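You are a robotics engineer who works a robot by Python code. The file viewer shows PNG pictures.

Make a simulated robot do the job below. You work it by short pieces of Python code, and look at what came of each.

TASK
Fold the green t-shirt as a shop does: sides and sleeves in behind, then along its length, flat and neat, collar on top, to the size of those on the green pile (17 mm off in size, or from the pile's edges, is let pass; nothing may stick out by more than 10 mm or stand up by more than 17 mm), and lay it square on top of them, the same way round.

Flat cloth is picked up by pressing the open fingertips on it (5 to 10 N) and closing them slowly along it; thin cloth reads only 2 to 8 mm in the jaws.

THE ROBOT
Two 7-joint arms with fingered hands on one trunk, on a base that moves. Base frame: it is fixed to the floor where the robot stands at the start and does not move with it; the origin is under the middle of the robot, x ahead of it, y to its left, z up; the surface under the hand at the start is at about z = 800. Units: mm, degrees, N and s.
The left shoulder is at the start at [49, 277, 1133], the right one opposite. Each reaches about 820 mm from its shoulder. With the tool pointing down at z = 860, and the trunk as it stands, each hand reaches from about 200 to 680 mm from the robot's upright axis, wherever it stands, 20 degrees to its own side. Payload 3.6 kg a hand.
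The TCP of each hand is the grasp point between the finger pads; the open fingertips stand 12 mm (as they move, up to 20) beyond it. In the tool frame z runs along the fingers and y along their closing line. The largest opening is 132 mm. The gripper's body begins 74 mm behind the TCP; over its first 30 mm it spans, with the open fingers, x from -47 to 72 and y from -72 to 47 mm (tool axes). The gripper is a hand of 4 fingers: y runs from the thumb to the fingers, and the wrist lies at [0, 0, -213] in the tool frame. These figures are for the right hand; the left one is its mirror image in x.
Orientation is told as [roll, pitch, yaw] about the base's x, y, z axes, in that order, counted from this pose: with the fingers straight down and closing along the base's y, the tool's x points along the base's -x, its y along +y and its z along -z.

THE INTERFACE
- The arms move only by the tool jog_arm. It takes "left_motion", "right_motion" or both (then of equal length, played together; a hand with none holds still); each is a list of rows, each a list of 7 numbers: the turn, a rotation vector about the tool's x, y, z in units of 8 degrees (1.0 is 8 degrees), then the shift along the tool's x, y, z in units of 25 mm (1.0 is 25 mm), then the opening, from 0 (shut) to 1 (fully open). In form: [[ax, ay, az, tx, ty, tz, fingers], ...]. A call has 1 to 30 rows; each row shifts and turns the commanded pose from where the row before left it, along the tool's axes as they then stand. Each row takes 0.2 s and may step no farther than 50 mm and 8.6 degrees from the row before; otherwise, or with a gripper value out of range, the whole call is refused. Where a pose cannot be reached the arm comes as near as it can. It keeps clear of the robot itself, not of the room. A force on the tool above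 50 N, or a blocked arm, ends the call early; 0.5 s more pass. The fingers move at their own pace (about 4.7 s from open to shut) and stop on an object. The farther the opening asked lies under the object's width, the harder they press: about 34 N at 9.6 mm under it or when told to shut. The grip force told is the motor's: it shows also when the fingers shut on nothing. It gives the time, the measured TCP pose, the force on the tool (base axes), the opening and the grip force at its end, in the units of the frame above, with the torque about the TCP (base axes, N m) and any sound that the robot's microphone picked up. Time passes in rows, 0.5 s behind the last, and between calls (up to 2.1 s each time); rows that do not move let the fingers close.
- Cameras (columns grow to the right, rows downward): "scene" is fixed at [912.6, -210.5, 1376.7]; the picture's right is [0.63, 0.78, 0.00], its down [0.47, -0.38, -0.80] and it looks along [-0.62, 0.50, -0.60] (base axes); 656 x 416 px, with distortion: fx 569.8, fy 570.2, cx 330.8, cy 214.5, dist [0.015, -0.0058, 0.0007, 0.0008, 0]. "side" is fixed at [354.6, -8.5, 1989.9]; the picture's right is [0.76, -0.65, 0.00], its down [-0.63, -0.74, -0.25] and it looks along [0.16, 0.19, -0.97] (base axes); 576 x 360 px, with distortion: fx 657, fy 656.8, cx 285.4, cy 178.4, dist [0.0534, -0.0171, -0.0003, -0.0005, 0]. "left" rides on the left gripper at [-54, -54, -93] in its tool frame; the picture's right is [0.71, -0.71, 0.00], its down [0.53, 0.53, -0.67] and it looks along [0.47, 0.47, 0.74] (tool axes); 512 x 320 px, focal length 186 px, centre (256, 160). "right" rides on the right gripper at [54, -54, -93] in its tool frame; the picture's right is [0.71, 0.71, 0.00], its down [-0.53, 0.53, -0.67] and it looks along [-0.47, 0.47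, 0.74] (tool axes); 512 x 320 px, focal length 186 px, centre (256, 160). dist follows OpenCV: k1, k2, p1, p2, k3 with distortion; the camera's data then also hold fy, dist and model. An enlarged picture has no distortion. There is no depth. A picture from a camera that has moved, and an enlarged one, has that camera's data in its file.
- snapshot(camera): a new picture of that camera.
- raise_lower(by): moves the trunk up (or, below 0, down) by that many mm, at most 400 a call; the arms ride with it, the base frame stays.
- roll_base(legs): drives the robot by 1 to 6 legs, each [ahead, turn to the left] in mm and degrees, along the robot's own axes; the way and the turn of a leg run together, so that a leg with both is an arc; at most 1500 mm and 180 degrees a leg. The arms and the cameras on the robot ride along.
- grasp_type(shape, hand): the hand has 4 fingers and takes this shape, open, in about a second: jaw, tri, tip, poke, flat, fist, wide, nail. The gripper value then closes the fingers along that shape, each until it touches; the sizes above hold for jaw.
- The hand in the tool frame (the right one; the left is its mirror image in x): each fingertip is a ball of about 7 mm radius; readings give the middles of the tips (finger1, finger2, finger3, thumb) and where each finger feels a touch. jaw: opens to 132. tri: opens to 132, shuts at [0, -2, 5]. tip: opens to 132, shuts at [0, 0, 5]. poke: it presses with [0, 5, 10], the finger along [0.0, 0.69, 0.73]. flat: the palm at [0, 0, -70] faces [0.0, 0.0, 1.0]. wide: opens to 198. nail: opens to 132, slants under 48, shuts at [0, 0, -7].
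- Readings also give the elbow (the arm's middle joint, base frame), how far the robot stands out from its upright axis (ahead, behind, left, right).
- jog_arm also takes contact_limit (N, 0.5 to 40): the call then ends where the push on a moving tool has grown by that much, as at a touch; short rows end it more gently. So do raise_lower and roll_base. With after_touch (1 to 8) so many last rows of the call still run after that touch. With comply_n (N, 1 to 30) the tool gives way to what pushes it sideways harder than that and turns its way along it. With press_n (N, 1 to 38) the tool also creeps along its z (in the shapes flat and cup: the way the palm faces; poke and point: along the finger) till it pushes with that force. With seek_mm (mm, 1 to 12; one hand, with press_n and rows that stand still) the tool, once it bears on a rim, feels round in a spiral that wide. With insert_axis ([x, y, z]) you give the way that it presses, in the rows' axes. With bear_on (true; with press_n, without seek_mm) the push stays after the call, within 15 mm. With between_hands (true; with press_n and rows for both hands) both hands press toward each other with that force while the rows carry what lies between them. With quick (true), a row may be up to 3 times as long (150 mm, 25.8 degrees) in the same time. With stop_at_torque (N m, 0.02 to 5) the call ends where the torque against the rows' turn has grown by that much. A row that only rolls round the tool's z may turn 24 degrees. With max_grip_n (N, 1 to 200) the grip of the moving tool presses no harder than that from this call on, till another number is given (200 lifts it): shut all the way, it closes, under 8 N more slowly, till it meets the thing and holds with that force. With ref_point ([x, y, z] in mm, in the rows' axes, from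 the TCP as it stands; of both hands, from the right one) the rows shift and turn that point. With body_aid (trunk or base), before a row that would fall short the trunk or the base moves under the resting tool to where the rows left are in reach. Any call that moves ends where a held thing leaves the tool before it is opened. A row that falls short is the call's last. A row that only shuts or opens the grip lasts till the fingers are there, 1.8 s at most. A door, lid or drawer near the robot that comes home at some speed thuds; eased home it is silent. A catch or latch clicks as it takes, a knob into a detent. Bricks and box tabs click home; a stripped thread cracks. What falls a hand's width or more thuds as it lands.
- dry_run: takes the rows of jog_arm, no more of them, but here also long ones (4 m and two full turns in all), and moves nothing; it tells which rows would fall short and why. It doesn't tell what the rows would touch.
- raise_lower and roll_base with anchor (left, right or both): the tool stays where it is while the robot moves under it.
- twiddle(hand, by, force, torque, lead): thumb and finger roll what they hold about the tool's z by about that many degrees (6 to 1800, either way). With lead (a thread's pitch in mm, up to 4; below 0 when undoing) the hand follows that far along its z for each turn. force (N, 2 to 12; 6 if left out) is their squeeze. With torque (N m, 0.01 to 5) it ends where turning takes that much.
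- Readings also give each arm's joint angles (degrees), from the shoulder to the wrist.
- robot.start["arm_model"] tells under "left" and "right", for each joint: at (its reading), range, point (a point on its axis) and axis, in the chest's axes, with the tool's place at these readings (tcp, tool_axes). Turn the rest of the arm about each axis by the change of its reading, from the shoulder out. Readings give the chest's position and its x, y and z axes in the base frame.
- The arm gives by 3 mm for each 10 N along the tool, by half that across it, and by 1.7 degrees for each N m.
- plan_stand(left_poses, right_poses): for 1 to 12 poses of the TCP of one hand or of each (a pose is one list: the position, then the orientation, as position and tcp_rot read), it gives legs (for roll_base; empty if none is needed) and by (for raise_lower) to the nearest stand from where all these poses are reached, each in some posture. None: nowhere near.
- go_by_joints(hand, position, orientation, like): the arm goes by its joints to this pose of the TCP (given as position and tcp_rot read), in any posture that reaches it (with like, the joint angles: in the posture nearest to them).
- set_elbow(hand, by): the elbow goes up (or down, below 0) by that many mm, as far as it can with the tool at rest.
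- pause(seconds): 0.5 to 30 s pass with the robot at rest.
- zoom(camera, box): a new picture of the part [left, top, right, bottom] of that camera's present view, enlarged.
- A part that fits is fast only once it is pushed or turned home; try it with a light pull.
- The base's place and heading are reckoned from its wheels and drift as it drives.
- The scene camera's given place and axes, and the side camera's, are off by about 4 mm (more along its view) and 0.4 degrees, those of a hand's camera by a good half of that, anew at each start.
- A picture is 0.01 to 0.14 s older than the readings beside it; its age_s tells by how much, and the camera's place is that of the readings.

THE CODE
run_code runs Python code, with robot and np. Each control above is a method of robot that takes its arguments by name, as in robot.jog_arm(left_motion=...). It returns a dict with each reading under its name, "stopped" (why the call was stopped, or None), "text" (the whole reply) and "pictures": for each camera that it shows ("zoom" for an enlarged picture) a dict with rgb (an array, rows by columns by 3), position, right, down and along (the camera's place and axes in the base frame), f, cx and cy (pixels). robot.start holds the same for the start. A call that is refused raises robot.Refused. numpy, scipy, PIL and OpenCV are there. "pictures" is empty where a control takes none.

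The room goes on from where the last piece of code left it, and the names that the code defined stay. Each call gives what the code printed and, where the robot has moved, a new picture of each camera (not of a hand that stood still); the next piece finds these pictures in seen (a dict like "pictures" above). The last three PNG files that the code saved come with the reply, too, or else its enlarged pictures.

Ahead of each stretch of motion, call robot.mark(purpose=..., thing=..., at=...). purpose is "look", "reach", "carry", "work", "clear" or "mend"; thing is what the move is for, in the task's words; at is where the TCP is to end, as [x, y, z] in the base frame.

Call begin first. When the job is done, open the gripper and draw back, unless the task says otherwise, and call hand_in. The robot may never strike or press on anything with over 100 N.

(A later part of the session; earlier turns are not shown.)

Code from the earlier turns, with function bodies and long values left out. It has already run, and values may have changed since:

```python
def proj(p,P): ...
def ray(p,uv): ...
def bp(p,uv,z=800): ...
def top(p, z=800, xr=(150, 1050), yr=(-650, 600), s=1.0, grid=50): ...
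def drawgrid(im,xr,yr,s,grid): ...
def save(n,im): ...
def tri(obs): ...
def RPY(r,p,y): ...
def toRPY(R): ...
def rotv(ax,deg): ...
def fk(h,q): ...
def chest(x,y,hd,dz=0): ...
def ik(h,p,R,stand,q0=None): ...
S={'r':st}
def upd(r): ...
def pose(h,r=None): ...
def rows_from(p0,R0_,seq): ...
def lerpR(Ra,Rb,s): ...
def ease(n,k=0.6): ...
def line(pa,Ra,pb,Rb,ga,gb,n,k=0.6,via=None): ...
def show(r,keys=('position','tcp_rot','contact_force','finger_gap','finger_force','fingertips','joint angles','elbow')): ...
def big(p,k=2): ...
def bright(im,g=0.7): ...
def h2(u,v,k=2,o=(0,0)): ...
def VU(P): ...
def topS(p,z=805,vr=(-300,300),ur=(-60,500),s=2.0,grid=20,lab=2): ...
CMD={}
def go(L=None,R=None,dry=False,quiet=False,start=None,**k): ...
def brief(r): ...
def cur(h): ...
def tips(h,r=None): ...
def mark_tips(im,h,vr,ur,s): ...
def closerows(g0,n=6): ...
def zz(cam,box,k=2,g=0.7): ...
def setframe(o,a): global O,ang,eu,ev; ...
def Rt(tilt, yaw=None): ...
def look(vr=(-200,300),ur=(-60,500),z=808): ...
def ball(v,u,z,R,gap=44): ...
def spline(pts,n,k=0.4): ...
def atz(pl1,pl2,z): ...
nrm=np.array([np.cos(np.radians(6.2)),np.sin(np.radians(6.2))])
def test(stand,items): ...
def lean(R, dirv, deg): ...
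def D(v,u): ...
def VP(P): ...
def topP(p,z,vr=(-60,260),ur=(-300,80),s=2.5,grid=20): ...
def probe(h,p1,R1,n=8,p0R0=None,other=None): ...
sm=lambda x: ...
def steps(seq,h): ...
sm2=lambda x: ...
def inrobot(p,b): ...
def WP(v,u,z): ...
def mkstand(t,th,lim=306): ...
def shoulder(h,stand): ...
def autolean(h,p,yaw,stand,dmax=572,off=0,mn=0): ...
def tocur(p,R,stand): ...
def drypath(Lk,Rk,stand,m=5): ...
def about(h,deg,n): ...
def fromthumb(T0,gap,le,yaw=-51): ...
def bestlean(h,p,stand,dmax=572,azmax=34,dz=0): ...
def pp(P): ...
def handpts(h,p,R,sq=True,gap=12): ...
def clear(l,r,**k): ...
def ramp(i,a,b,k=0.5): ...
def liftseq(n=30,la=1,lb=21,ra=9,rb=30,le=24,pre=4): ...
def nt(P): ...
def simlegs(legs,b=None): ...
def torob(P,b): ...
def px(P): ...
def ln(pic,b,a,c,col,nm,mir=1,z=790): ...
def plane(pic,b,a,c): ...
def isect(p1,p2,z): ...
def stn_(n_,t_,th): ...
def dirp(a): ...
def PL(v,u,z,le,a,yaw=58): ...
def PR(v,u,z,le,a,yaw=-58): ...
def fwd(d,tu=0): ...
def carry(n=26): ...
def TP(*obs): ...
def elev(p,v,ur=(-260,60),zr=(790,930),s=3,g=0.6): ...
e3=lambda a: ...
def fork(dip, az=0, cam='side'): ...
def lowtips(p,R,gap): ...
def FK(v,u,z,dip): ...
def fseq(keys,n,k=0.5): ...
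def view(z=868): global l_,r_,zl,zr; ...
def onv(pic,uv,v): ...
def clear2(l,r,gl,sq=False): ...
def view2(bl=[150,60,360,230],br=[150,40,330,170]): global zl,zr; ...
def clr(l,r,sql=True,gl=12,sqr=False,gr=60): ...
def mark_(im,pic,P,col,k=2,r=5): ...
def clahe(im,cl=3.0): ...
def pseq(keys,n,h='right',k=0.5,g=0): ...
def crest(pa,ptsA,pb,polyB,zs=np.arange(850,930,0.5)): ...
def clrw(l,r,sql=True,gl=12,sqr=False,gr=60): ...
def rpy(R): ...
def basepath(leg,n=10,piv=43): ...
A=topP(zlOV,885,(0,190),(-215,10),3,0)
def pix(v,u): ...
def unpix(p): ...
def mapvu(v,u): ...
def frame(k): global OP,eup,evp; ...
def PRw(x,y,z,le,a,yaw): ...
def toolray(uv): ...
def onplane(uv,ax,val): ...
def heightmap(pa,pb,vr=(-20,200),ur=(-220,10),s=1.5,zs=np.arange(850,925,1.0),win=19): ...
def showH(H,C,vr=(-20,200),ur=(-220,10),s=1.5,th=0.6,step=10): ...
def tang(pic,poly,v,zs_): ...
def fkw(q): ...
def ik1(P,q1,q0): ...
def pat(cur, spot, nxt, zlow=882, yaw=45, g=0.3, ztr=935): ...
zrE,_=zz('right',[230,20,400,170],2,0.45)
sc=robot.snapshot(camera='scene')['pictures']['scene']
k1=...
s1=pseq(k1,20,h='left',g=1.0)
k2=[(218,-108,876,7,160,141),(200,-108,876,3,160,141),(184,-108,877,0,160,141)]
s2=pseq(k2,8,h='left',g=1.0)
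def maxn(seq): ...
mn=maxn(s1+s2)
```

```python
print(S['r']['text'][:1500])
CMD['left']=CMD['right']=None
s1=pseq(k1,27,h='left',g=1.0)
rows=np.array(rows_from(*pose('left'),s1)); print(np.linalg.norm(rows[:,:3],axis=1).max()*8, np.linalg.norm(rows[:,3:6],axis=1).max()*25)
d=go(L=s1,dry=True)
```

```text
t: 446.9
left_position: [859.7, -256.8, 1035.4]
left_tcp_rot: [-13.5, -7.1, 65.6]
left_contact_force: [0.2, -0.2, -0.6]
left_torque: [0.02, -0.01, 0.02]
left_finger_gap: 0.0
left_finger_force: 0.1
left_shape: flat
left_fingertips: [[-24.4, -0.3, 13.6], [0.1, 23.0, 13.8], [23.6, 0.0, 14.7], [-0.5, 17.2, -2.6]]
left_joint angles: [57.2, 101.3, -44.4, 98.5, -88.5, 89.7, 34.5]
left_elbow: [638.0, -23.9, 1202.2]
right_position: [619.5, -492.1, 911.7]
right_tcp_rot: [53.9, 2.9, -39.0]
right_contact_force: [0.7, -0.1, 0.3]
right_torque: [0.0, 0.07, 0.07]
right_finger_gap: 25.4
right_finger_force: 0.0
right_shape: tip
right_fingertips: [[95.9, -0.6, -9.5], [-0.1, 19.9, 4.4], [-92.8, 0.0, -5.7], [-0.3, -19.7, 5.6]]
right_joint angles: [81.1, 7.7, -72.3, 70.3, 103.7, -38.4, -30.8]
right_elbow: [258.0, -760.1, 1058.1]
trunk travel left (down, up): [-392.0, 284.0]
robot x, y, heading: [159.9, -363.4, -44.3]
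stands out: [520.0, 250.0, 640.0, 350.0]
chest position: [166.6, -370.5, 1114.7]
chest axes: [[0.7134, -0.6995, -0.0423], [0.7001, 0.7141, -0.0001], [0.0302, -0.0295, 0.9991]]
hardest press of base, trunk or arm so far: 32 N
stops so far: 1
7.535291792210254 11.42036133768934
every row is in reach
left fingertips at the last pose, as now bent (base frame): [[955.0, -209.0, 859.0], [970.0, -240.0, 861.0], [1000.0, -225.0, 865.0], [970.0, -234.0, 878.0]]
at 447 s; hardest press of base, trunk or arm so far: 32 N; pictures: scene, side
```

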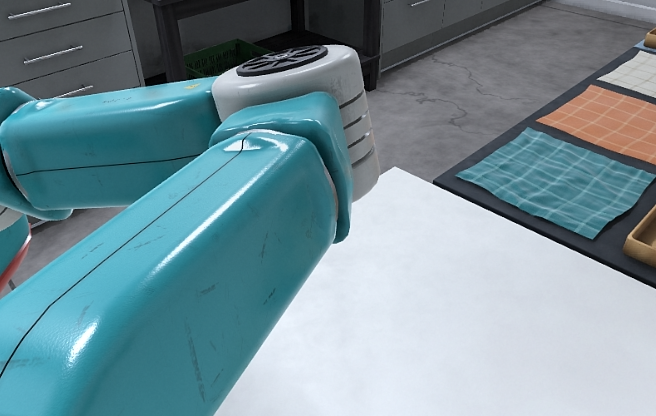

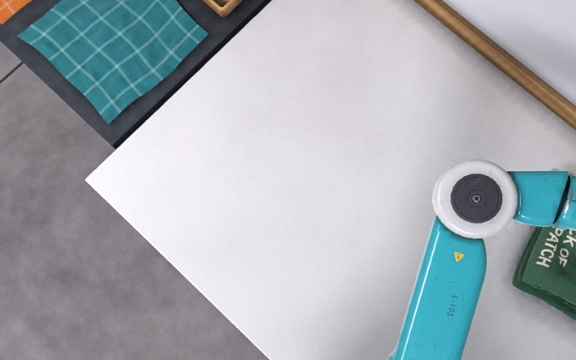

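```python
CMD['left']=CMD['right']=None
robot.mark(purpose='reach',thing='far edge of the green t-shirt',at=[float(x) for x in s1[-1][0]])
r=go(L=s1)
p,R=pose('left'); T=p+np.array(S['r']['left_fingertips'])@R.T
print(np.c_[VP(T),T[:,2]].round(1))
zl2,im=zz('left',[0,0,512,320],2,0.55); save('a.png',im)
print('cam',VP(zl2['position']),zl2['position'][2])
save('b.png',topP(zl2,868,(100,260),(-250,50),3.2,10))
zrE,_=zz('right',[230,20,400,170],2,0.45); save('c.png',elev(zrE,0,(-250,30),(790,930),3.6,0.5))
```

```text
t 452.8 stopped None base [159.9, -363.4, -44.3] chest z 1114.7
left [975.8, -217.6, 875.9] vu [ 417.6 -206.5] [-2.2, 6.5, 160.1] F [-0.2, -0.8, -0.7] gap 0.0 grip 0.1 q [51.6, 78.1, -48.5, 53.0, -94.1, 80.6, 100.4]
right [619.5, -492.0, 911.7] vu [  43.  -455.3] [53.9, 2.9, -39.0] F [0.7, -0.2, 0.4] gap 25.4 grip 0.0 q [81.1, 7.7, -72.3, 70.3, 103.7, -38.4, -30.8]
{'hardest press of base, trunk or arm so far': '32 N', 'stops so far': 1}
[[ 205.9  -97.1  860.5]
 [ 204.2 -126.9  863.3]
 [ 232.9 -119.7  864.7]
 [ 204.9 -123.8  881.5]]
cam [[200.2 -29.1]] 964.1
at 453 s; hardest press of base, trunk or arm so far: 32 N; pictures: scene, left, side, a.png, b.png, c.png
```

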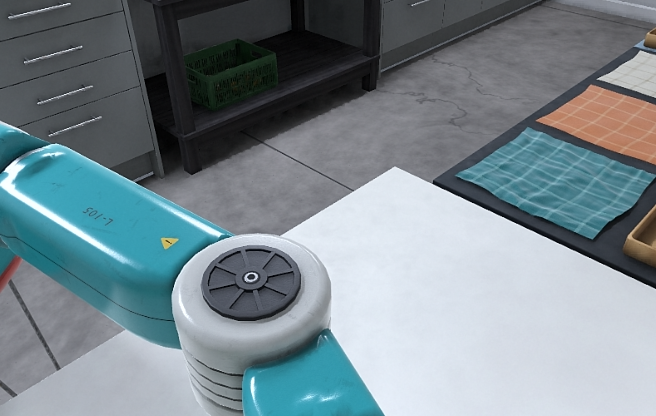

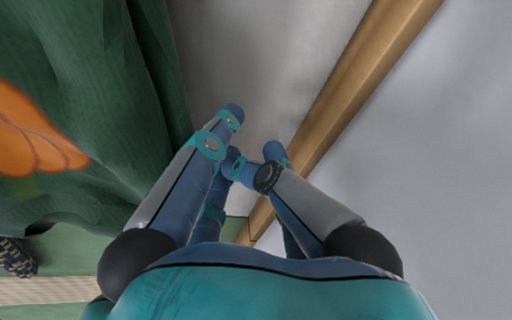

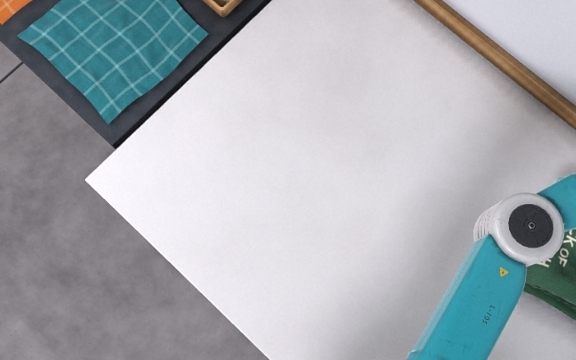

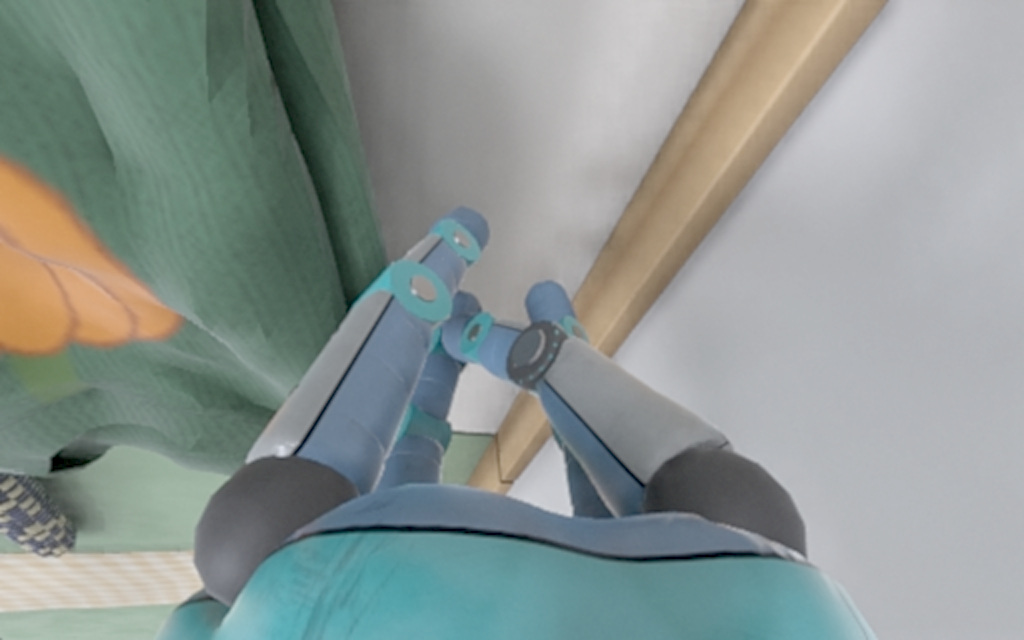

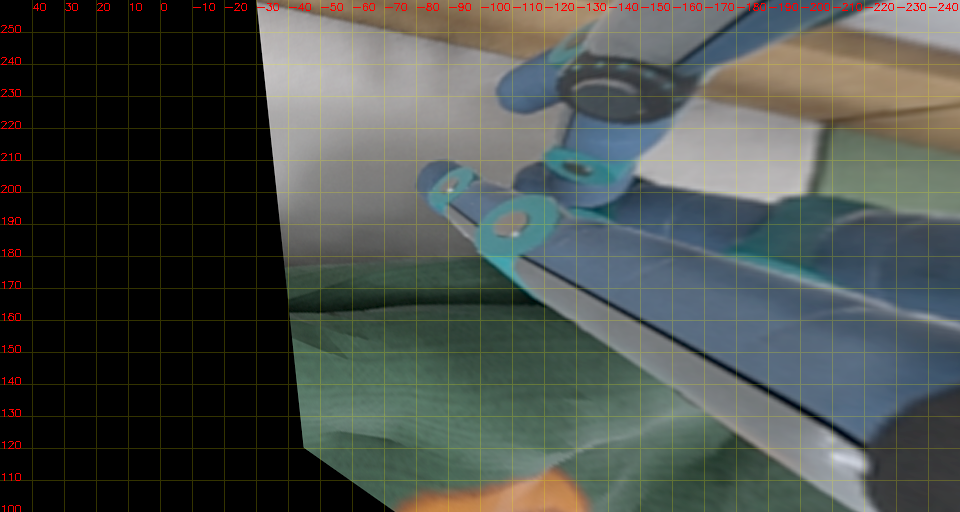

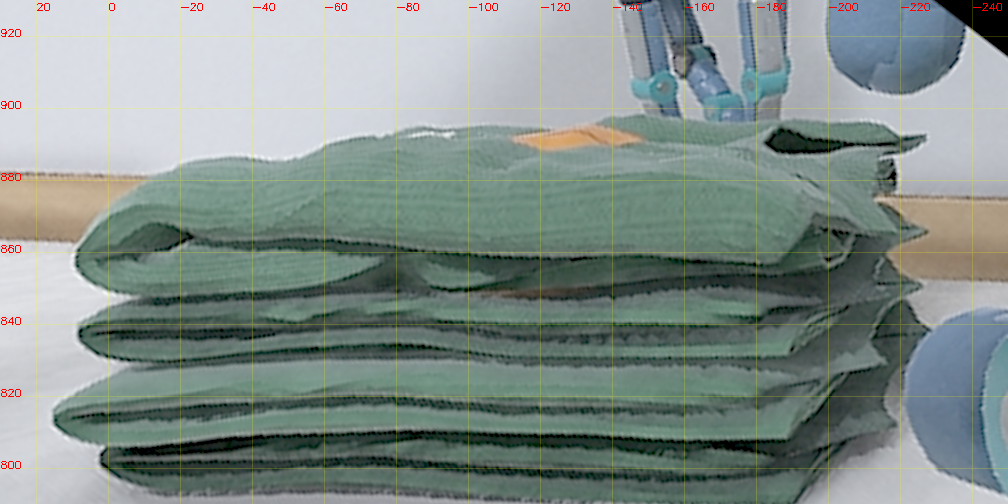

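```python
k2=[(218,-108,876,7,160,141),(200,-102,876,3,160,141),(183,-100,877,0,160,141)]
s2=pseq(k2,9,h='left',g=1.0)
k3=[(183,-100,877,0,160,141),(200,-102,877,2,160,141),(212,-125,877,4,160,141),(214,-152,877,4,160,141)]
s3=pseq(k3,12,h='left',g=1.0)
seq=s2+[s2[-1]]*2+s3
CMD['left']=CMD['right']=None
d=go(L=seq,dry=True)
if 'every row' in d['text']:
    robot.mark(purpose='work',thing='far edge of the green t-shirt',at=[float(x) for x in s2[-1][0]])
    r=go(L=seq)
    p,R=pose('left'); T=p+np.array(S['r']['left_fingertips'])@R.T
    print(np.c_[VP(T),T[:,2]].round(1))
    zl2,im=zz('left',[0,0,512,320],2,0.55); save('a.png',im)
    print('cam',VP(zl2['position']),zl2['position'][2])
    save('b.png',topP(zl2,868,(100,260),(-250,50),3.2,10))
    zrE,_=zz('right',[230,20,400,170],2,0.45); save('c.png',elev(zrE,0,(-250,30),(790,930),3.6,0.5))
```

```text
every row is in reach
left fingertips at the last pose, as now bent (base frame): [[970.0, -254.0, 863.0], [979.0, -283.0, 864.0], [1004.0, -266.0, 865.0], [979.0, -279.0, 883.0]]
t 457.8 stopped None base [159.9, -363.4, -44.3] chest z 1114.6
left [986.0, -260.2, 876.8] vu [ 424.8 -249.7] [-1.3, 3.8, 160.6] F [0.0, -1.0, -0.7] gap 0.0 grip 0.1 q [61.2, 68.4, -51.4, 38.4, -97.5, 84.9, 96.8]
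right [619.7, -492.3, 911.6] vu [  43.2 -455.7] [53.9, 2.9, -39.0] F [0.6, -0.4, 0.0] gap 25.4 grip 0.1 q [81.1, 7.7, -72.4, 70.3, 103.7, -38.4, -30.8]
{'hardest press of base, trunk or arm so far': '32 N', 'stops so far': 1}
[[ 201.3 -141.6  862.8]
 [ 198.8 -171.9  864.2]
 [ 228.3 -163.   864.7]
 [ 201.3 -167.6  881.5]]
cam [[199.7 -74.2]] 967.2
at 458 s; hardest press of base, trunk or arm so far: 32 N; pictures: scene, left, side, a.png, b.png, c.png
```

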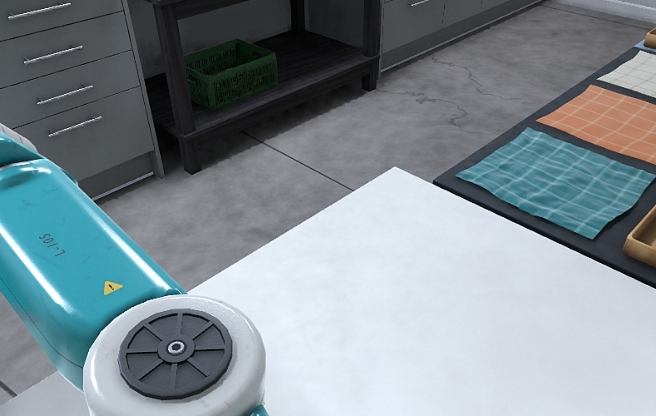

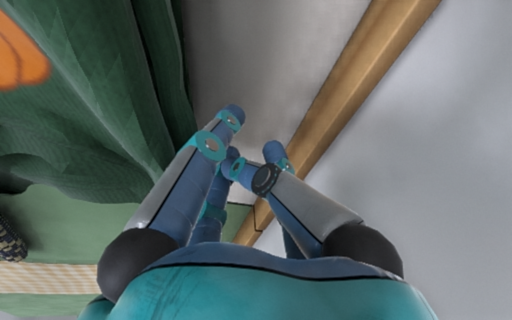

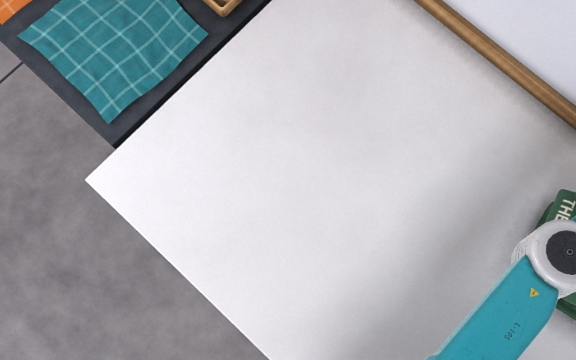

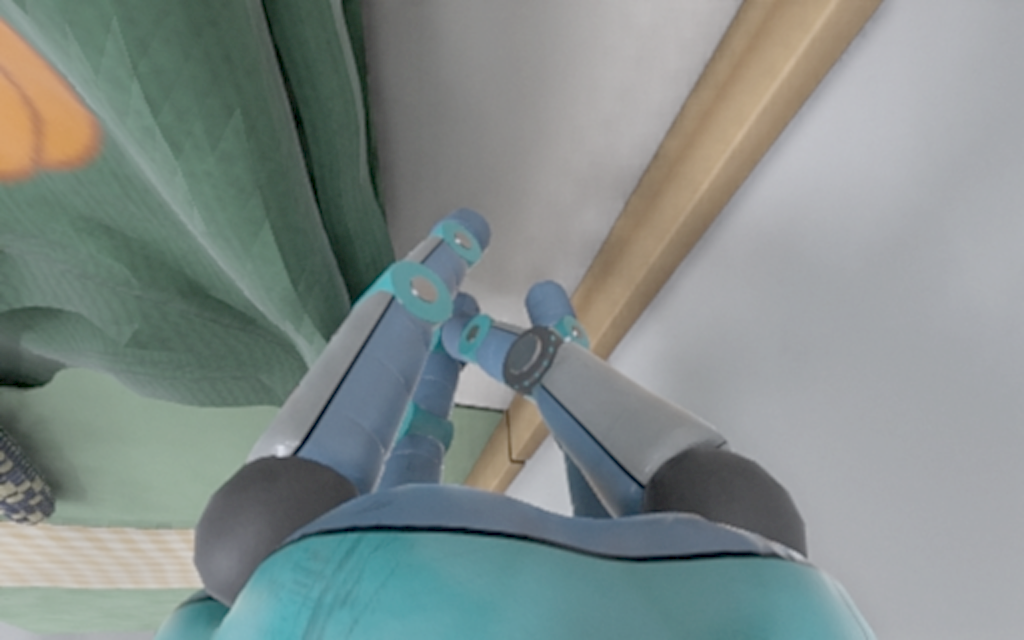

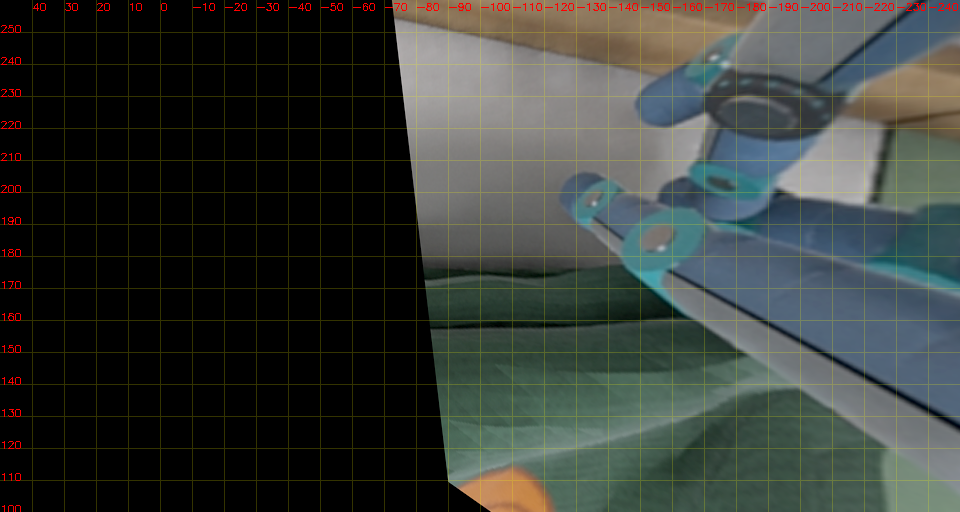

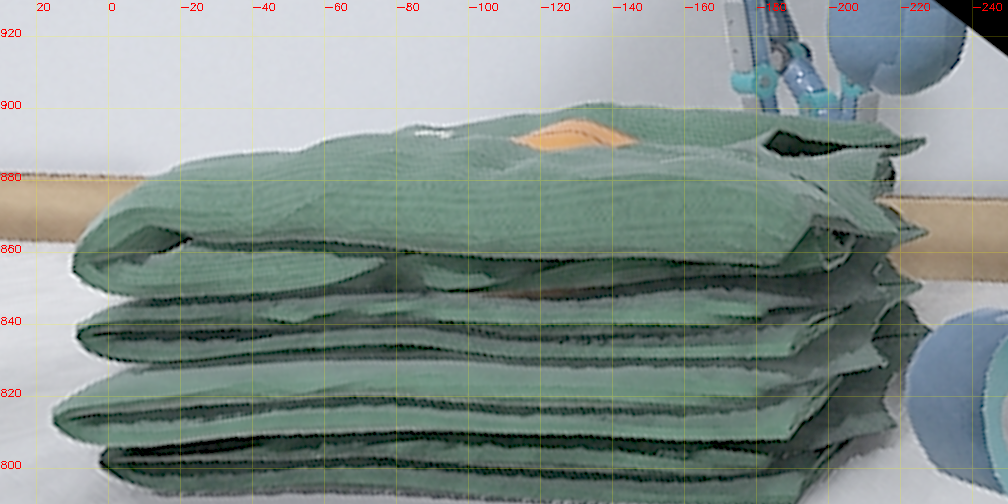

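```python
CMD['left']=CMD['right']=None
for le in (-8,-5,-2):
    k2=[(214,-152,877,4,160,141),(200,-152,877,(4+le)/2,160,141),(187,-152,877,le,160,141)]
    s2=pseq(k2,9,h='left',g=1.0)
    print(le,maxn(s2)); d=go(L=s2,dry=True)
    p,R,_=s2[-1]; T=p+np.array(S['r']['left_fingertips'])@R.T
    print(np.c_[VP(T),T[:,2]].round(1))
```

```text
-8 1008.9263489803842
every row is in reach
left fingertips at the last pose, as now bent (base frame): [[943.0, -263.0, 866.0], [951.0, -292.0, 865.0], [976.0, -275.0, 862.0], [955.0, -288.0, 883.0]]
[[ 172.  -140.9  866.5]
 [ 169.6 -171.2  866.3]
 [ 198.6 -162.3  861.5]
 [ 175.4 -168.1  883. ]]
-5 998.091597528242
every row is in reach
left fingertips at the last pose, as now bent (base frame): [[944.0, -263.0, 866.0], [951.0, -292.0, 865.0], [977.0, -275.0, 863.0], [955.0, -288.0, 883.0]]
[[ 172.5 -141.1  865.6]
 [ 170.1 -171.4  865.8]
 [ 199.4 -162.5  862.3]
 [ 175.1 -168.   882.7]]
-2 994.4182350554231
every row is in reach
left fingertips at the last pose, as now bent (base frame): [[944.0, -263.0, 865.0], [952.0, -292.0, 864.0], [977.0, -275.0, 864.0], [954.0, -288.0, 882.0]]
[[ 173.1 -141.3  864.7]
 [ 170.7 -171.6  865.3]
 [ 200.1 -162.8  863.1]
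 [ 174.8 -167.9  882.4]]
at 458 s; hardest press of base, trunk or arm so far: 32 N; pictures: scene, side
```

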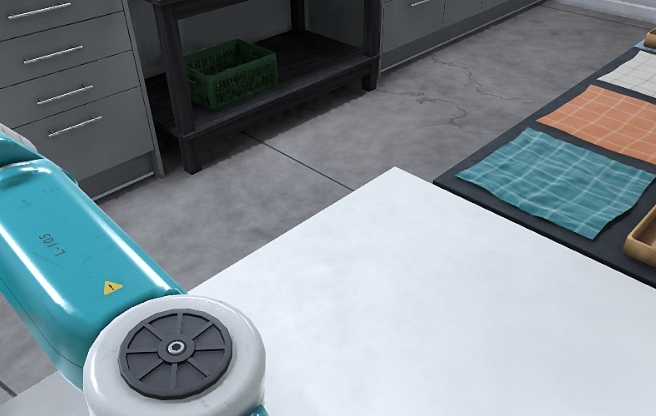

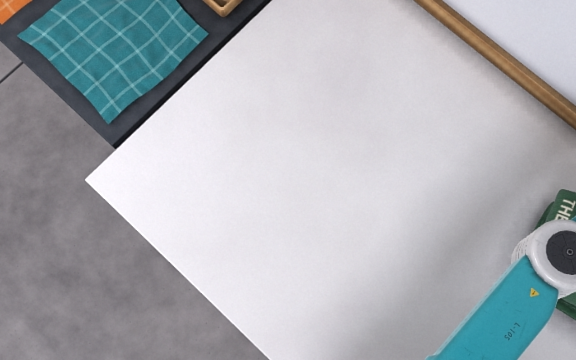

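```python
CMD['left']=CMD['right']=None
k2=[(214,-152,877,4,160,141),(200,-152,876,-1,160,141),(186,-152,875.5,-5,160,141)]
s2=pseq(k2,9,h='left',g=1.0)
k3=[(186,-152,875.5,-5,160,141),(202,-152,877,0,160,141),(212,-135,895,4,160,141),(208,-85,935,6,160,141)]
s3=pseq(k3,16,h='left',g=1.0)
seq=s2+[s2[-1]]*2+s3
print(maxn(seq))
d=go(L=seq,dry=True)
if 'every row' in d['text']:
    robot.mark(purpose='work',thing='far edge of the green t-shirt',at=[float(x) for x in s2[-1][0]])
    r=go(L=seq)
    zl2,im=zz('left',[0,0,512,320],2,0.55); save('a.png',im)
    print('cam',VP(zl2['position']),zl2['position'][2])
    save('b.png',topP(zl2,868,(20,240),(-250,50),3.2,10))
    zrE,_=zz('right',[230,20,400,170],2,0.45); save('c.png',elev(zrE,0,(-250,30),(790,930),3.6,0.5))
```

```text
997.2207268897849
every row is in reach
left fingertips at the last pose, as now bent (base frame): [[944.0, -193.0, 921.0], [952.0, -222.0, 921.0], [977.0, -205.0, 924.0], [952.0, -217.0, 939.0]]
t 463.5 stopped None base [159.9, -363.4, -44.3] chest z 1114.7
left [958.7, -198.5, 934.8] vu [ 401.9 -186.2] [-2.0, 5.5, 160.6] F [0.7, -0.8, -0.9] gap 0.0 grip 0.1 q [52.9, 85.8, -47.4, 60.1, -90.6, 86.6, 102.4]
right [619.6, -492.0, 911.7] vu [  43.1 -455.3] [53.9, 2.9, -39.0] F [0.7, -0.2, 0.4] gap 25.4 grip 0.0 q [81.1, 7.7, -72.3, 70.3, 103.7, -38.4, -30.8]
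{'hardest press of base, trunk or arm so far': '32 N', 'stops so far': 1}
cam [[190.8  -6.4]] 1023.9
at 464 s; hardest press of base, trunk or arm so far: 32 N; pictures: scene, left, side, a.png, b.png, c.png
```

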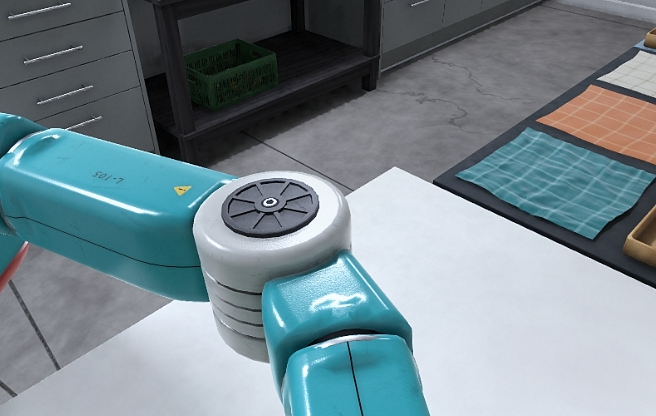

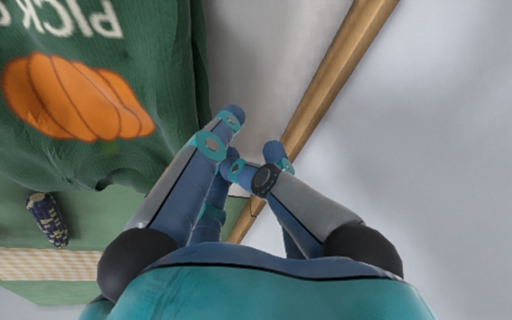

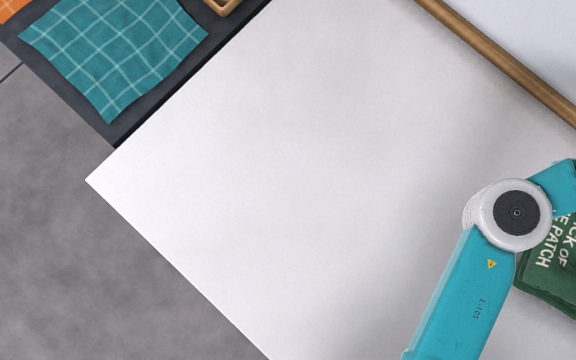

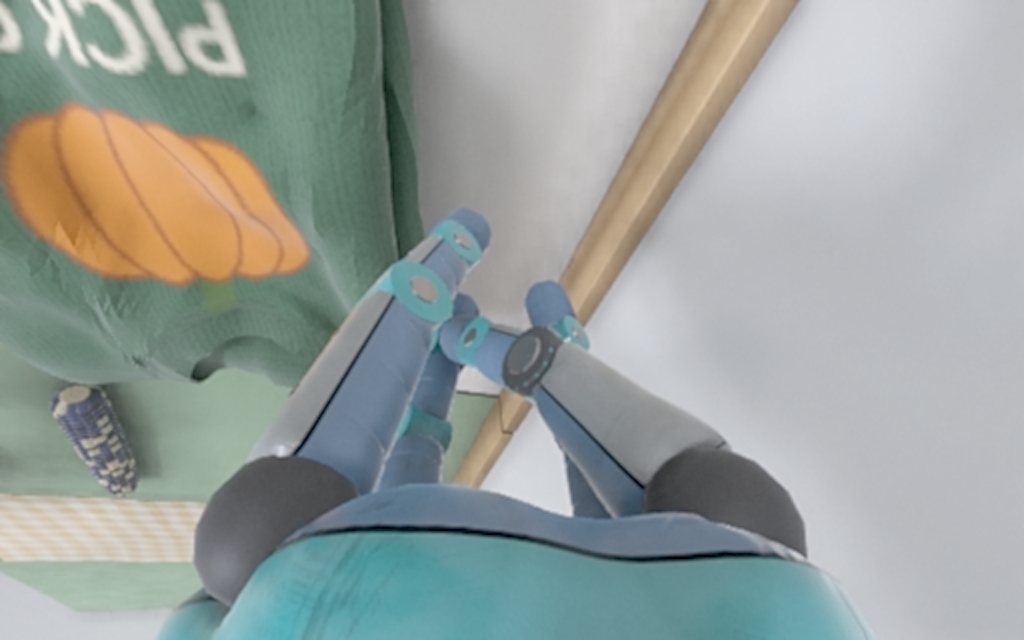

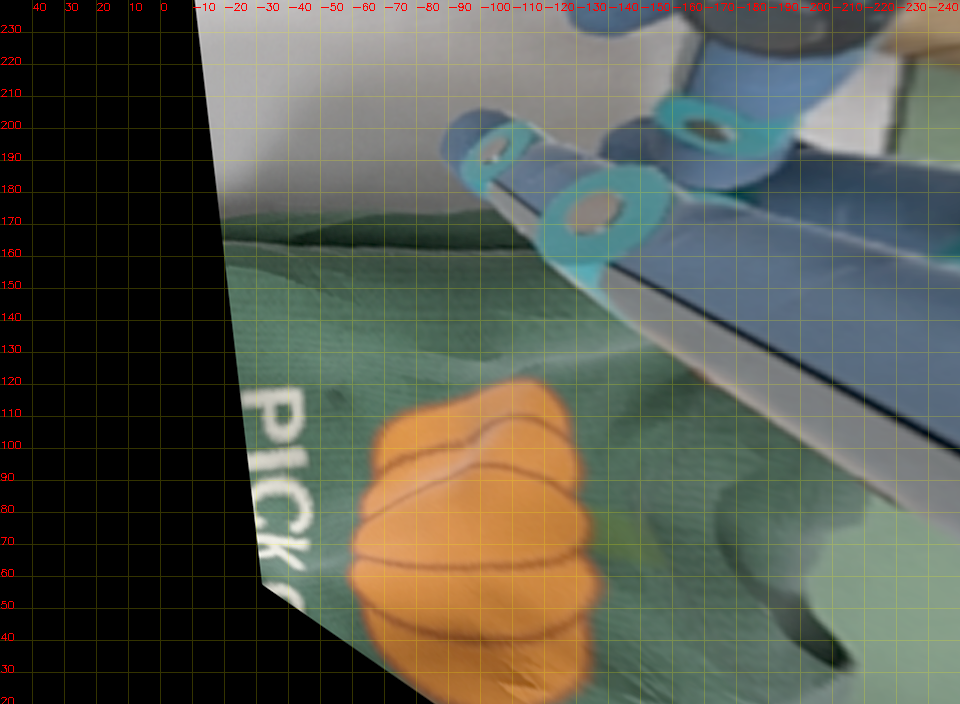

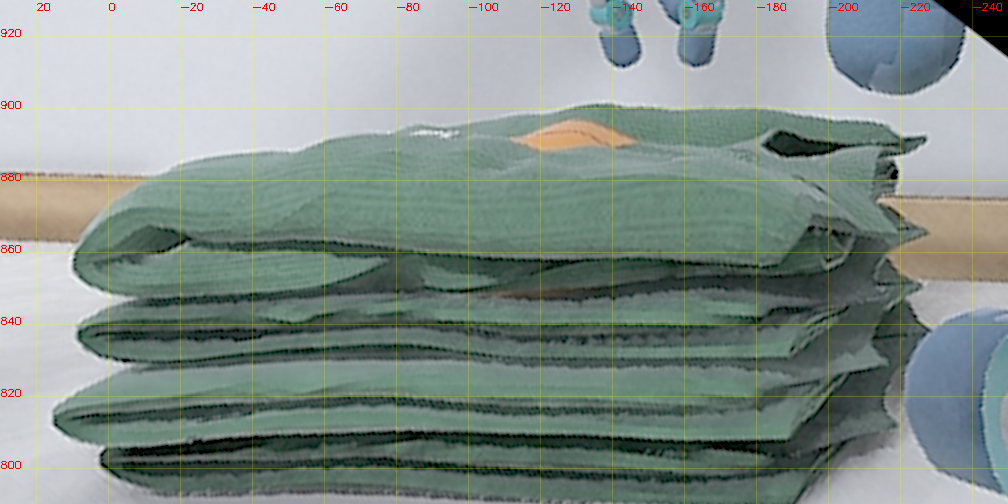

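```python
c=np.array(zrE['position']); vc,uc=VP(c)[0]; zc=c[2]; print(vc,uc,zc)
def true(ua,za,v):
    s=(v-vc)/(0-vc); return round(uc+(ua-uc)*s,1), round(zc+(za-zc)*s,1)
for ua,za,v in [(-138,901,135),(-130,896.5,110),(-180,899,140),(-85,895,120),(-60,892,110),(-30,887,100),(-200,896,130),(-150,881,5),(-155,887,40)]:
    print(ua,za,v,true(ua,za,v))
zr2,im=zz('right',[250,40,390,130],2,0.5); save('a.png',im)
zs,im=zz('side',[456,160,576,340],2,0.6); save('b.png',im)
```

```text
-325.5 -264.7 924.9
-138 901 135 (np.float64(-85.5), np.float64(891.1))
-130 896.5 110 (np.float64(-84.5), np.float64(886.9))
-180 899 140 (np.float64(-143.6), np.float64(887.9))
-85 895 120 (np.float64(-18.8), np.float64(884.0))
-60 892 110 (np.float64(9.2), np.float64(880.9))
-30 887 100 (np.float64(42.1), np.float64(875.4))
-200 896 130 (np.float64(-174.2), np.float64(884.5))
-150 881 5 (np.float64(-148.2), np.float64(880.3))
-155 887 40 (np.float64(-141.5), np.float64(882.3))
at 464 s; hardest press of base, trunk or arm so far: 32 N; pictures: a.png, b.png
```

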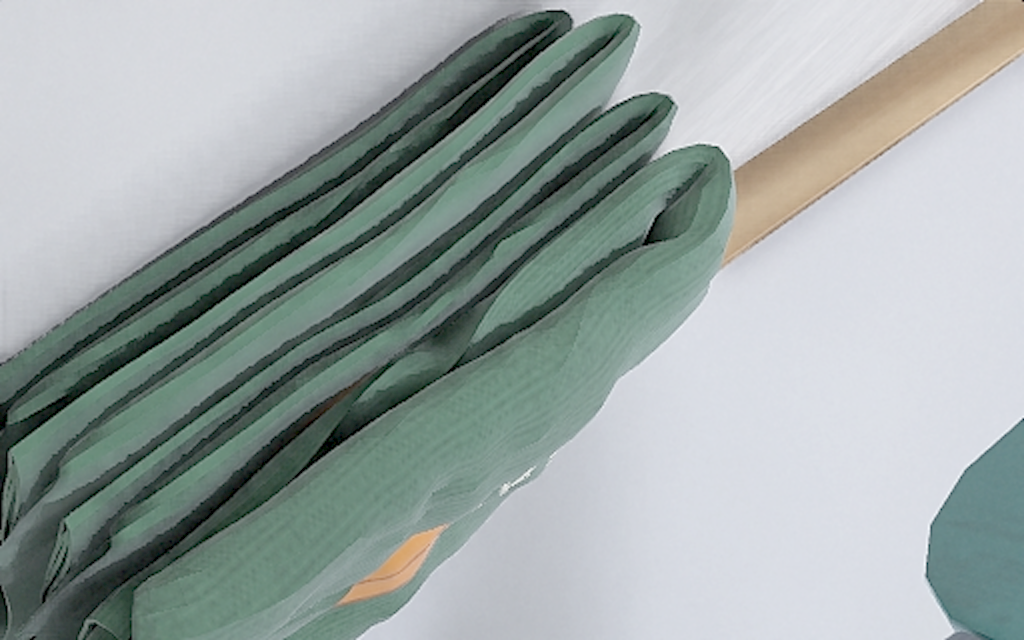

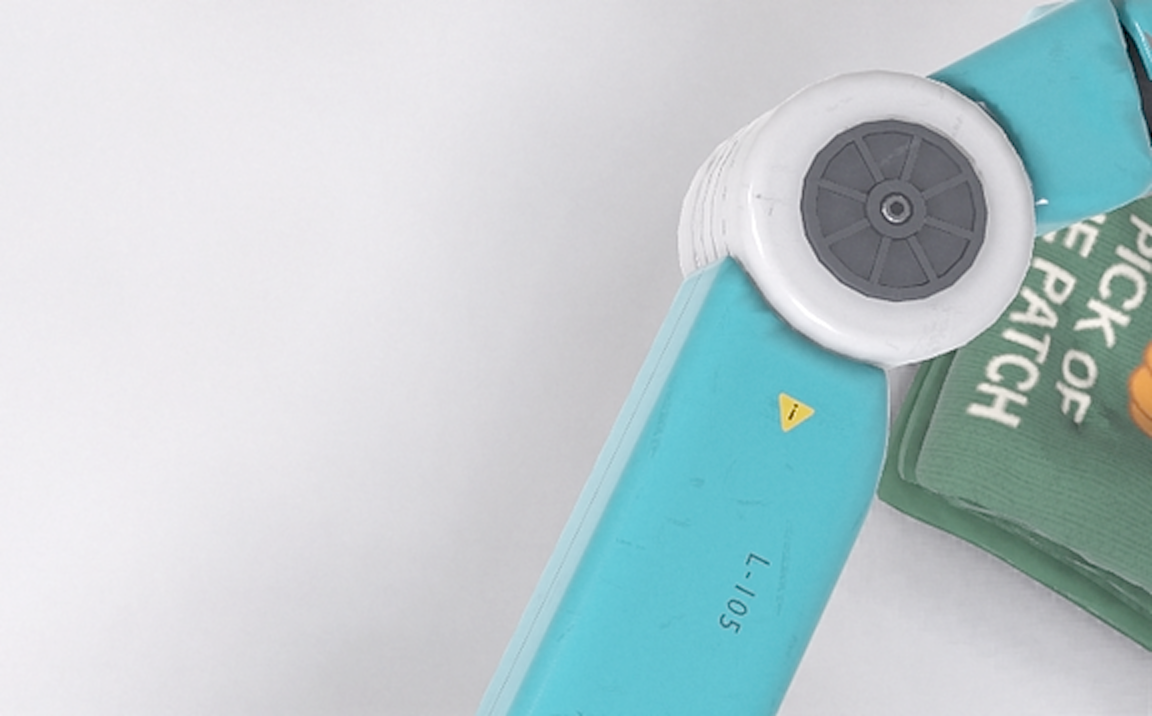

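```python
CMD['left']=CMD['right']=None
dn=pseq([(208,-85,935,6,160,141),(160,-91,942,3,160,128),(133,-95,928,0,160,120),(129,-95,908,0,160,120),(129,-95,887,0,160,120)],16,h='left',g=1.0)
up=pseq([(129,-95,887,0,160,120),(129,-95,918,0,160,120),(129,-120,940,0,160,112),(128,-150,938,0,160,104)],12,h='left',g=1.0)
seq=dn+[dn[-1]]+up
p,R,_=dn[-1]; T=p+np.array(S['r']['left_fingertips'])@R.T
print(np.c_[VP(T),T[:,2]].round(1))
rows=np.array(rows_from(*pose('left'),seq)); print(np.linalg.norm(rows[:,:3],axis=1).max()*8, np.linalg.norm(rows[:,3:6],axis=1).max()*25)
d=go(L=seq,dry=True)
if 'every row' in d['text']:
    robot.mark(purpose='work',thing='top of the folded green t-shirt',at=[float(x) for x in dn[-1][0]])
    r=go(L=seq)
    zl2,im=zz('left',[0,0,512,320],2,0.55); save('a.png',im)
    print('cam',VP(zl2['position']),zl2['position'][2])
    save('b.png',topP(zl2,875,(20,240),(-250,50),3.2,10))
    zrE,_=zz('right',[230,20,400,170],2,0.45); save('c.png',elev(zrE,0,(-250,30),(790,930),3.6,0.5))
```

```text
[[ 120.2  -80.3  874.1]
 [ 107.  -107.8  875. ]
 [ 137.7 -110.1  873.7]
 [ 111.7 -105.7  892.7]]
3.4099395318630705 11.741613955433824
every row is in reach
left fingertips at the last pose, as now bent (base frame): [[895.0, -272.0, 925.0], [883.0, -300.0, 925.0], [914.0, -301.0, 925.0], [887.0, -298.0, 944.0]]
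t 469.7 stopped None base [159.9, -363.4, -44.3] chest z 1114.7
left [903.9, -286.0, 938.3] vu [ 341.1 -269.7] [-0.1, 0.0, 123.5] F [0.0, -0.7, -0.5] gap 126.0 grip 0.1 q [57.0, 81.3, -47.2, 70.8, -90.2, 94.0, 80.4]
right [619.6, -492.1, 911.7] vu [  43.1 -455.4] [53.9, 2.9, -39.0] F [0.5, -0.4, 0.3] gap 25.4 grip 0.0 q [81.1, 7.8, -72.3, 70.3, 103.7, -38.4, -30.8]
{'hardest press of base, trunk or arm so far': '32 N', 'stops so far': 1}
cam [[166.7 -84.4]] 1031.3
at 470 s; hardest press of base, trunk or arm so far: 32 N; pictures: scene, left, side, a.png, b.png, c.png
```

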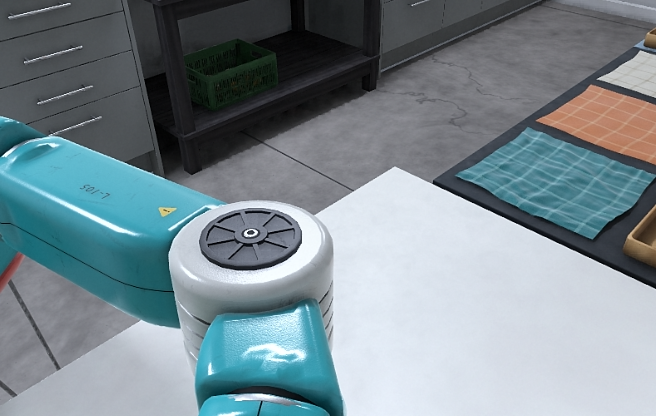

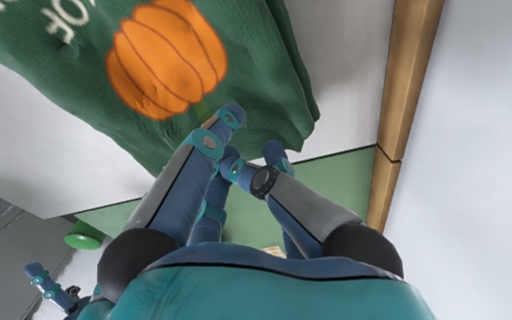

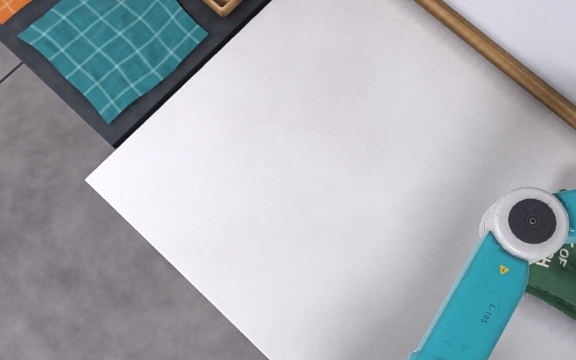

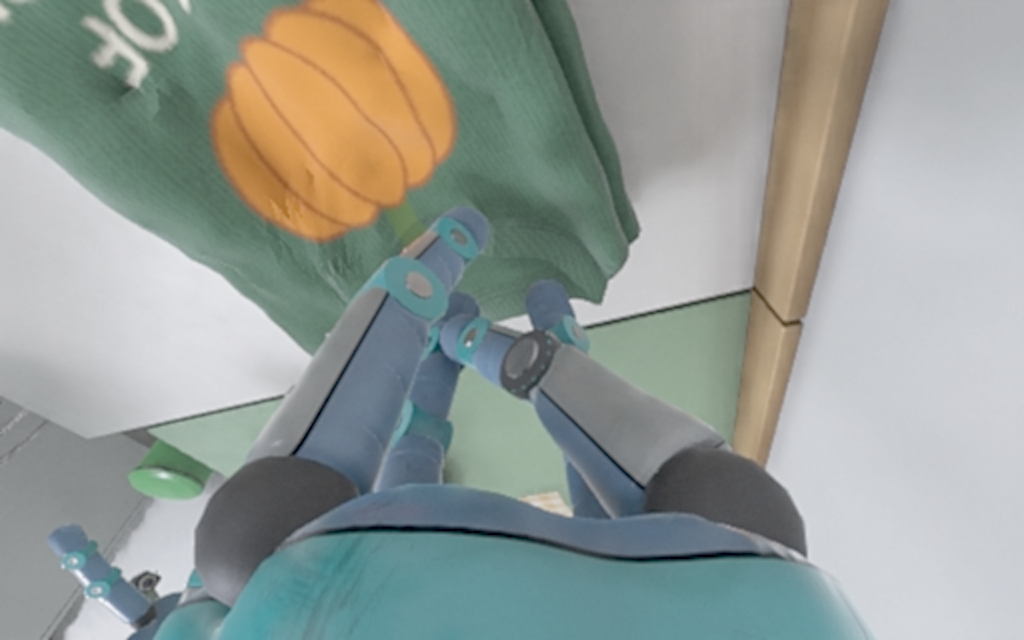

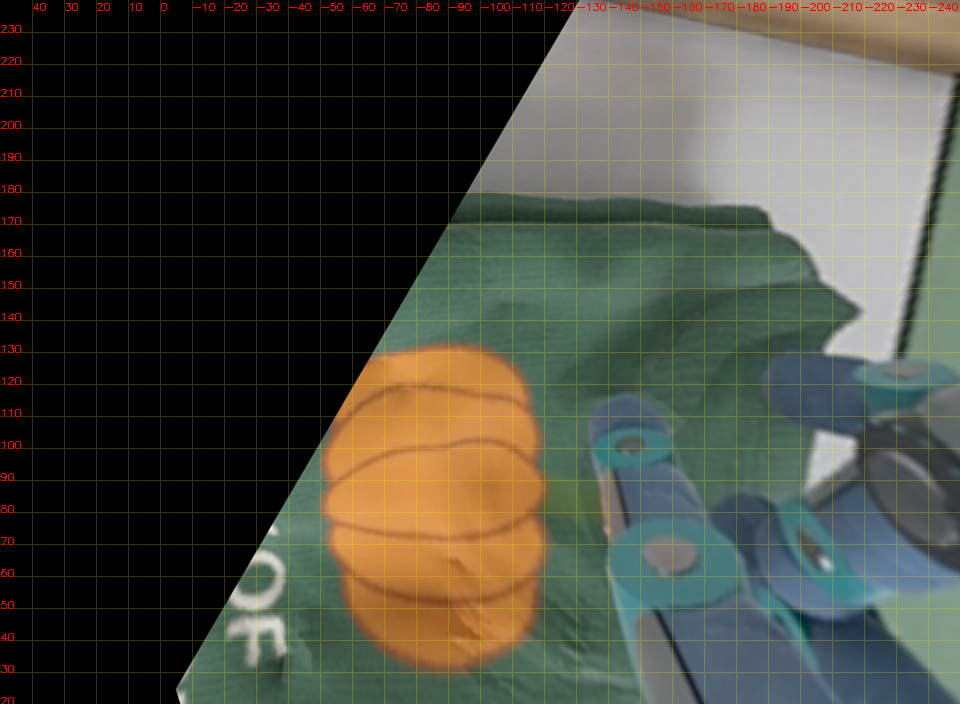

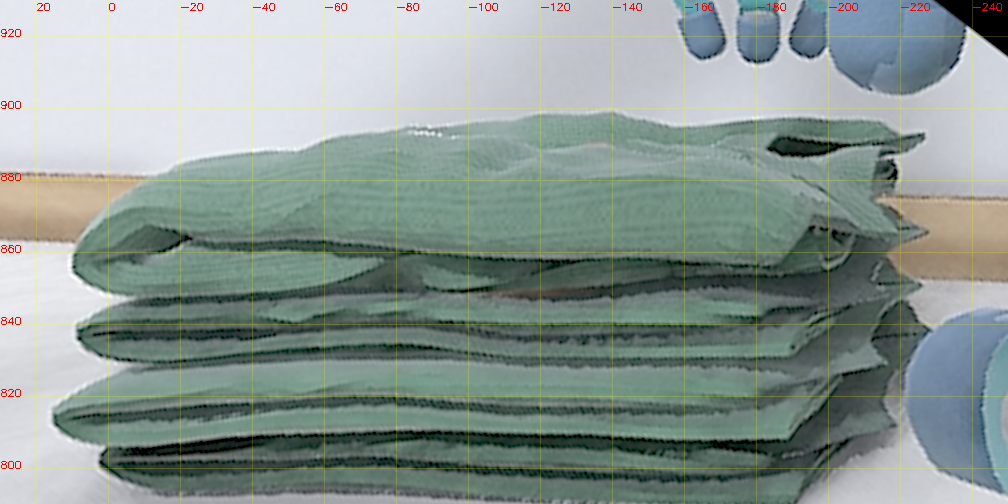

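```python
CMD['left']=CMD['right']=None
zl_before=zl2
dn=pseq([(128,-150,938,0,160,104),(135,-122,930,0,160,102),(137,-113,912,0,160,100),(138,-112,892,0,160,100)],12,h='left',g=1.0)
st=pseq([(138,-112,892,0,160,100),(149,-112,892,0,160,100)],6,h='left',g=1.0)
seq=dn+st
p,R,_=st[-1]; T=p+np.array(S['r']['left_fingertips'])@R.T
print(np.c_[VP(T),T[:,2]].round(1))
d=go(L=seq,dry=True)
if 'every row' in d['text']:
    robot.mark(purpose='work',thing='upper half of the folded green t-shirt',at=[float(x) for x in st[-1][0]])
    r=go(L=seq)
    zl2,im=zz('left',[0,0,512,320],2,0.55); save('a.png',im)
    print('cam',VP(zl2['position']),zl2['position'][2])
    save('b.png',topP(zl2,872,(20,240),(-250,50),3.2,10))
    zrE,_=zz('right',[230,20,400,170],2,0.45); save('c.png',elev(zrE,0,(-250,30),(790,930),3.6,0.5))
```

```text
[[ 145.7  -94.3  879.4]
 [ 124.  -116.5  880. ]
 [ 152.7 -129.   879.6]
 [ 129.1 -116.1  897.7]]
every row is in reach
left fingertips at the last pose, as now bent (base frame): [[904.0, -228.0, 879.0], [891.0, -256.0, 879.0], [921.0, -259.0, 880.0], [894.0, -254.0, 898.0]]
t 473.8 stopped None base [159.9, -363.4, -44.3] chest z 1114.7
left [912.3, -243.8, 891.5] vu [ 352.4 -228.2] [0.2, 0.4, 119.5] F [-0.2, -0.8, -0.3] gap 126.0 grip 0.0 q [48.7, 83.7, -47.2, 69.5, -88.1, 86.4, 70.8]
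right [619.5, -492.1, 911.7] vu [  43.  -455.4] [53.9, 2.9, -39.0] F [0.6, -0.3, 0.2] gap 25.4 grip 0.1 q [81.1, 7.7, -72.3, 70.3, 103.7, -38.4, -30.8]
{'stopped': None, 'text': "t: 473.8\nleft_position: [912.3, -243.8, 891.5]\nleft_tcp_rot: [0.2, 0.4, 119.5]\nleft_contact_force: [-0.2, -0.8, -0.3]\nleft_torque: [0.08, 0.05, 0.0]\nleft_finger_gap: 126.0\nleft_finger_force: 0.0\nleft_shape: flat\nleft_fingertips: [[-18.0, 0.0, 12.6], [-0.1, 27.1, 13.9], [17.4, -0.5, 12.4], [-0.2, 17.8, -3.2]]\nleft_joint angles: [48.7, 83.7, -47.2, 69.5, -88.1, 86.4, 70.8]\nleft_elbow: [676.0, -73.1, 1121.9]\nright_position: [619.5, -492.1, 911.7]\nright_tcp_rot: [53.9, 2.9, -39.0]\nright_contact_force: [0.6, -0.3, 0.2]\nright_torque: [0.02, 0.07, 0.07]\nright_finger_gap: 25.4\nright_finger_force: 0.1\nright_shape: tip\nright_fingertips: [[95.9, -0.6, -9.5], [-0.1, 19.9, 4.4], [-92.8, 0.0, -5.7], [-0.3, -19.7, 5.6]]\nright_joint angles: [81.1, 7.7, -72.3, 70.3, 103.7, -38.4, -30.8]\nright_elbow: [258.0, -760.1, 1058.1]\nleft joints allow a turn about the tool's z of: [240.0, -100.0]\ntrunk travel left (down, up): [-392.0, 284.0]\nrobot x, y, heading: [159.9, -363.4, -44.3]\nstands out: [520.0, 250.0, 710.0, 350.0]\nchest position: [166.7, -370.7, 1114.7]\nchest axes: [[0.7134, -0.6995, -0.0424], [0.7001, 0.7141, 0.0], [0.0303, -0.0297, 0.9991]]\nhardest press of base, trunk or arm so far: 32 N\nstops so far: 1", 't': 473.8, 'left_position': [912.3, -243.8, 891.5], 'left_tcp_rot': [0.2, 0.4, 119.5], 'left_contact_force': [-0.2, -0.8, -0.3], 'left_torque': [0.08, 0.05, 0.0], 'left_finger_gap': 126.0, 'left_finger_force': 0.0, 'left_shape': 'flat', 'left_fingertips': [[-18.0, 0.0, 12.6], [-0.1, 27.1, 13.9], [17.4, -0.5, 12.4], [-0.2, 17.8, -3.2]], 'left_joint angles': [48.7, 83.7, -47.2, 69.5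, -88.1, 86.4, 70.8], 'left_elbow': [676.0, -73.1, 1121.9], 'right_position': [619.5, -492.1, 911.7], 'right_tcp_rot': [53.9, 2.9, -39.0], 'right_contact_force': [0.6, -0.3, 0.2], 'right_torque': [0.02, 0.07, 0.07], 'right_finger_gap': 25.4, 'right_finger_force': 0.1, 'right_shape': 'tip', 'right_fingertips': [[95.9, -0.6, -9.5], [-0.1, 19.9, 4.4], [-92.8, 0.0, -5.7], [-0.3, -19.7, 5.6]], 'right_joint angles': [81.1, 7.7, -72.3, 70.3, 103.7, -38.4, -30.8], 'right_elbow': [258.0, -760.1, 1058.1], 'trunk travel left (down, up)': [-392.0, 284.0], 'robot x, y, heading': [159.9, -363.4, -44.3], 'stands out': [520.0, 250.0, 710.0, 350.0], 'chest position': [166.7, -370.7, 1114.7], 'chest axes': [[0.7134, -0.6995, -0.0424], [0.7001, 0.7141, 0.0], [0.0303, -0.0297, 0.9991]], 'hardest press of base, trunk or arm so far': '32 N', 'stops so far': 1}
cam [[193.3 -49. ]] 983.7
at 474 s; hardest press of base, trunk or arm so far: 32 N; pictures: scene, left, side, a.png, b.png, c.png
```

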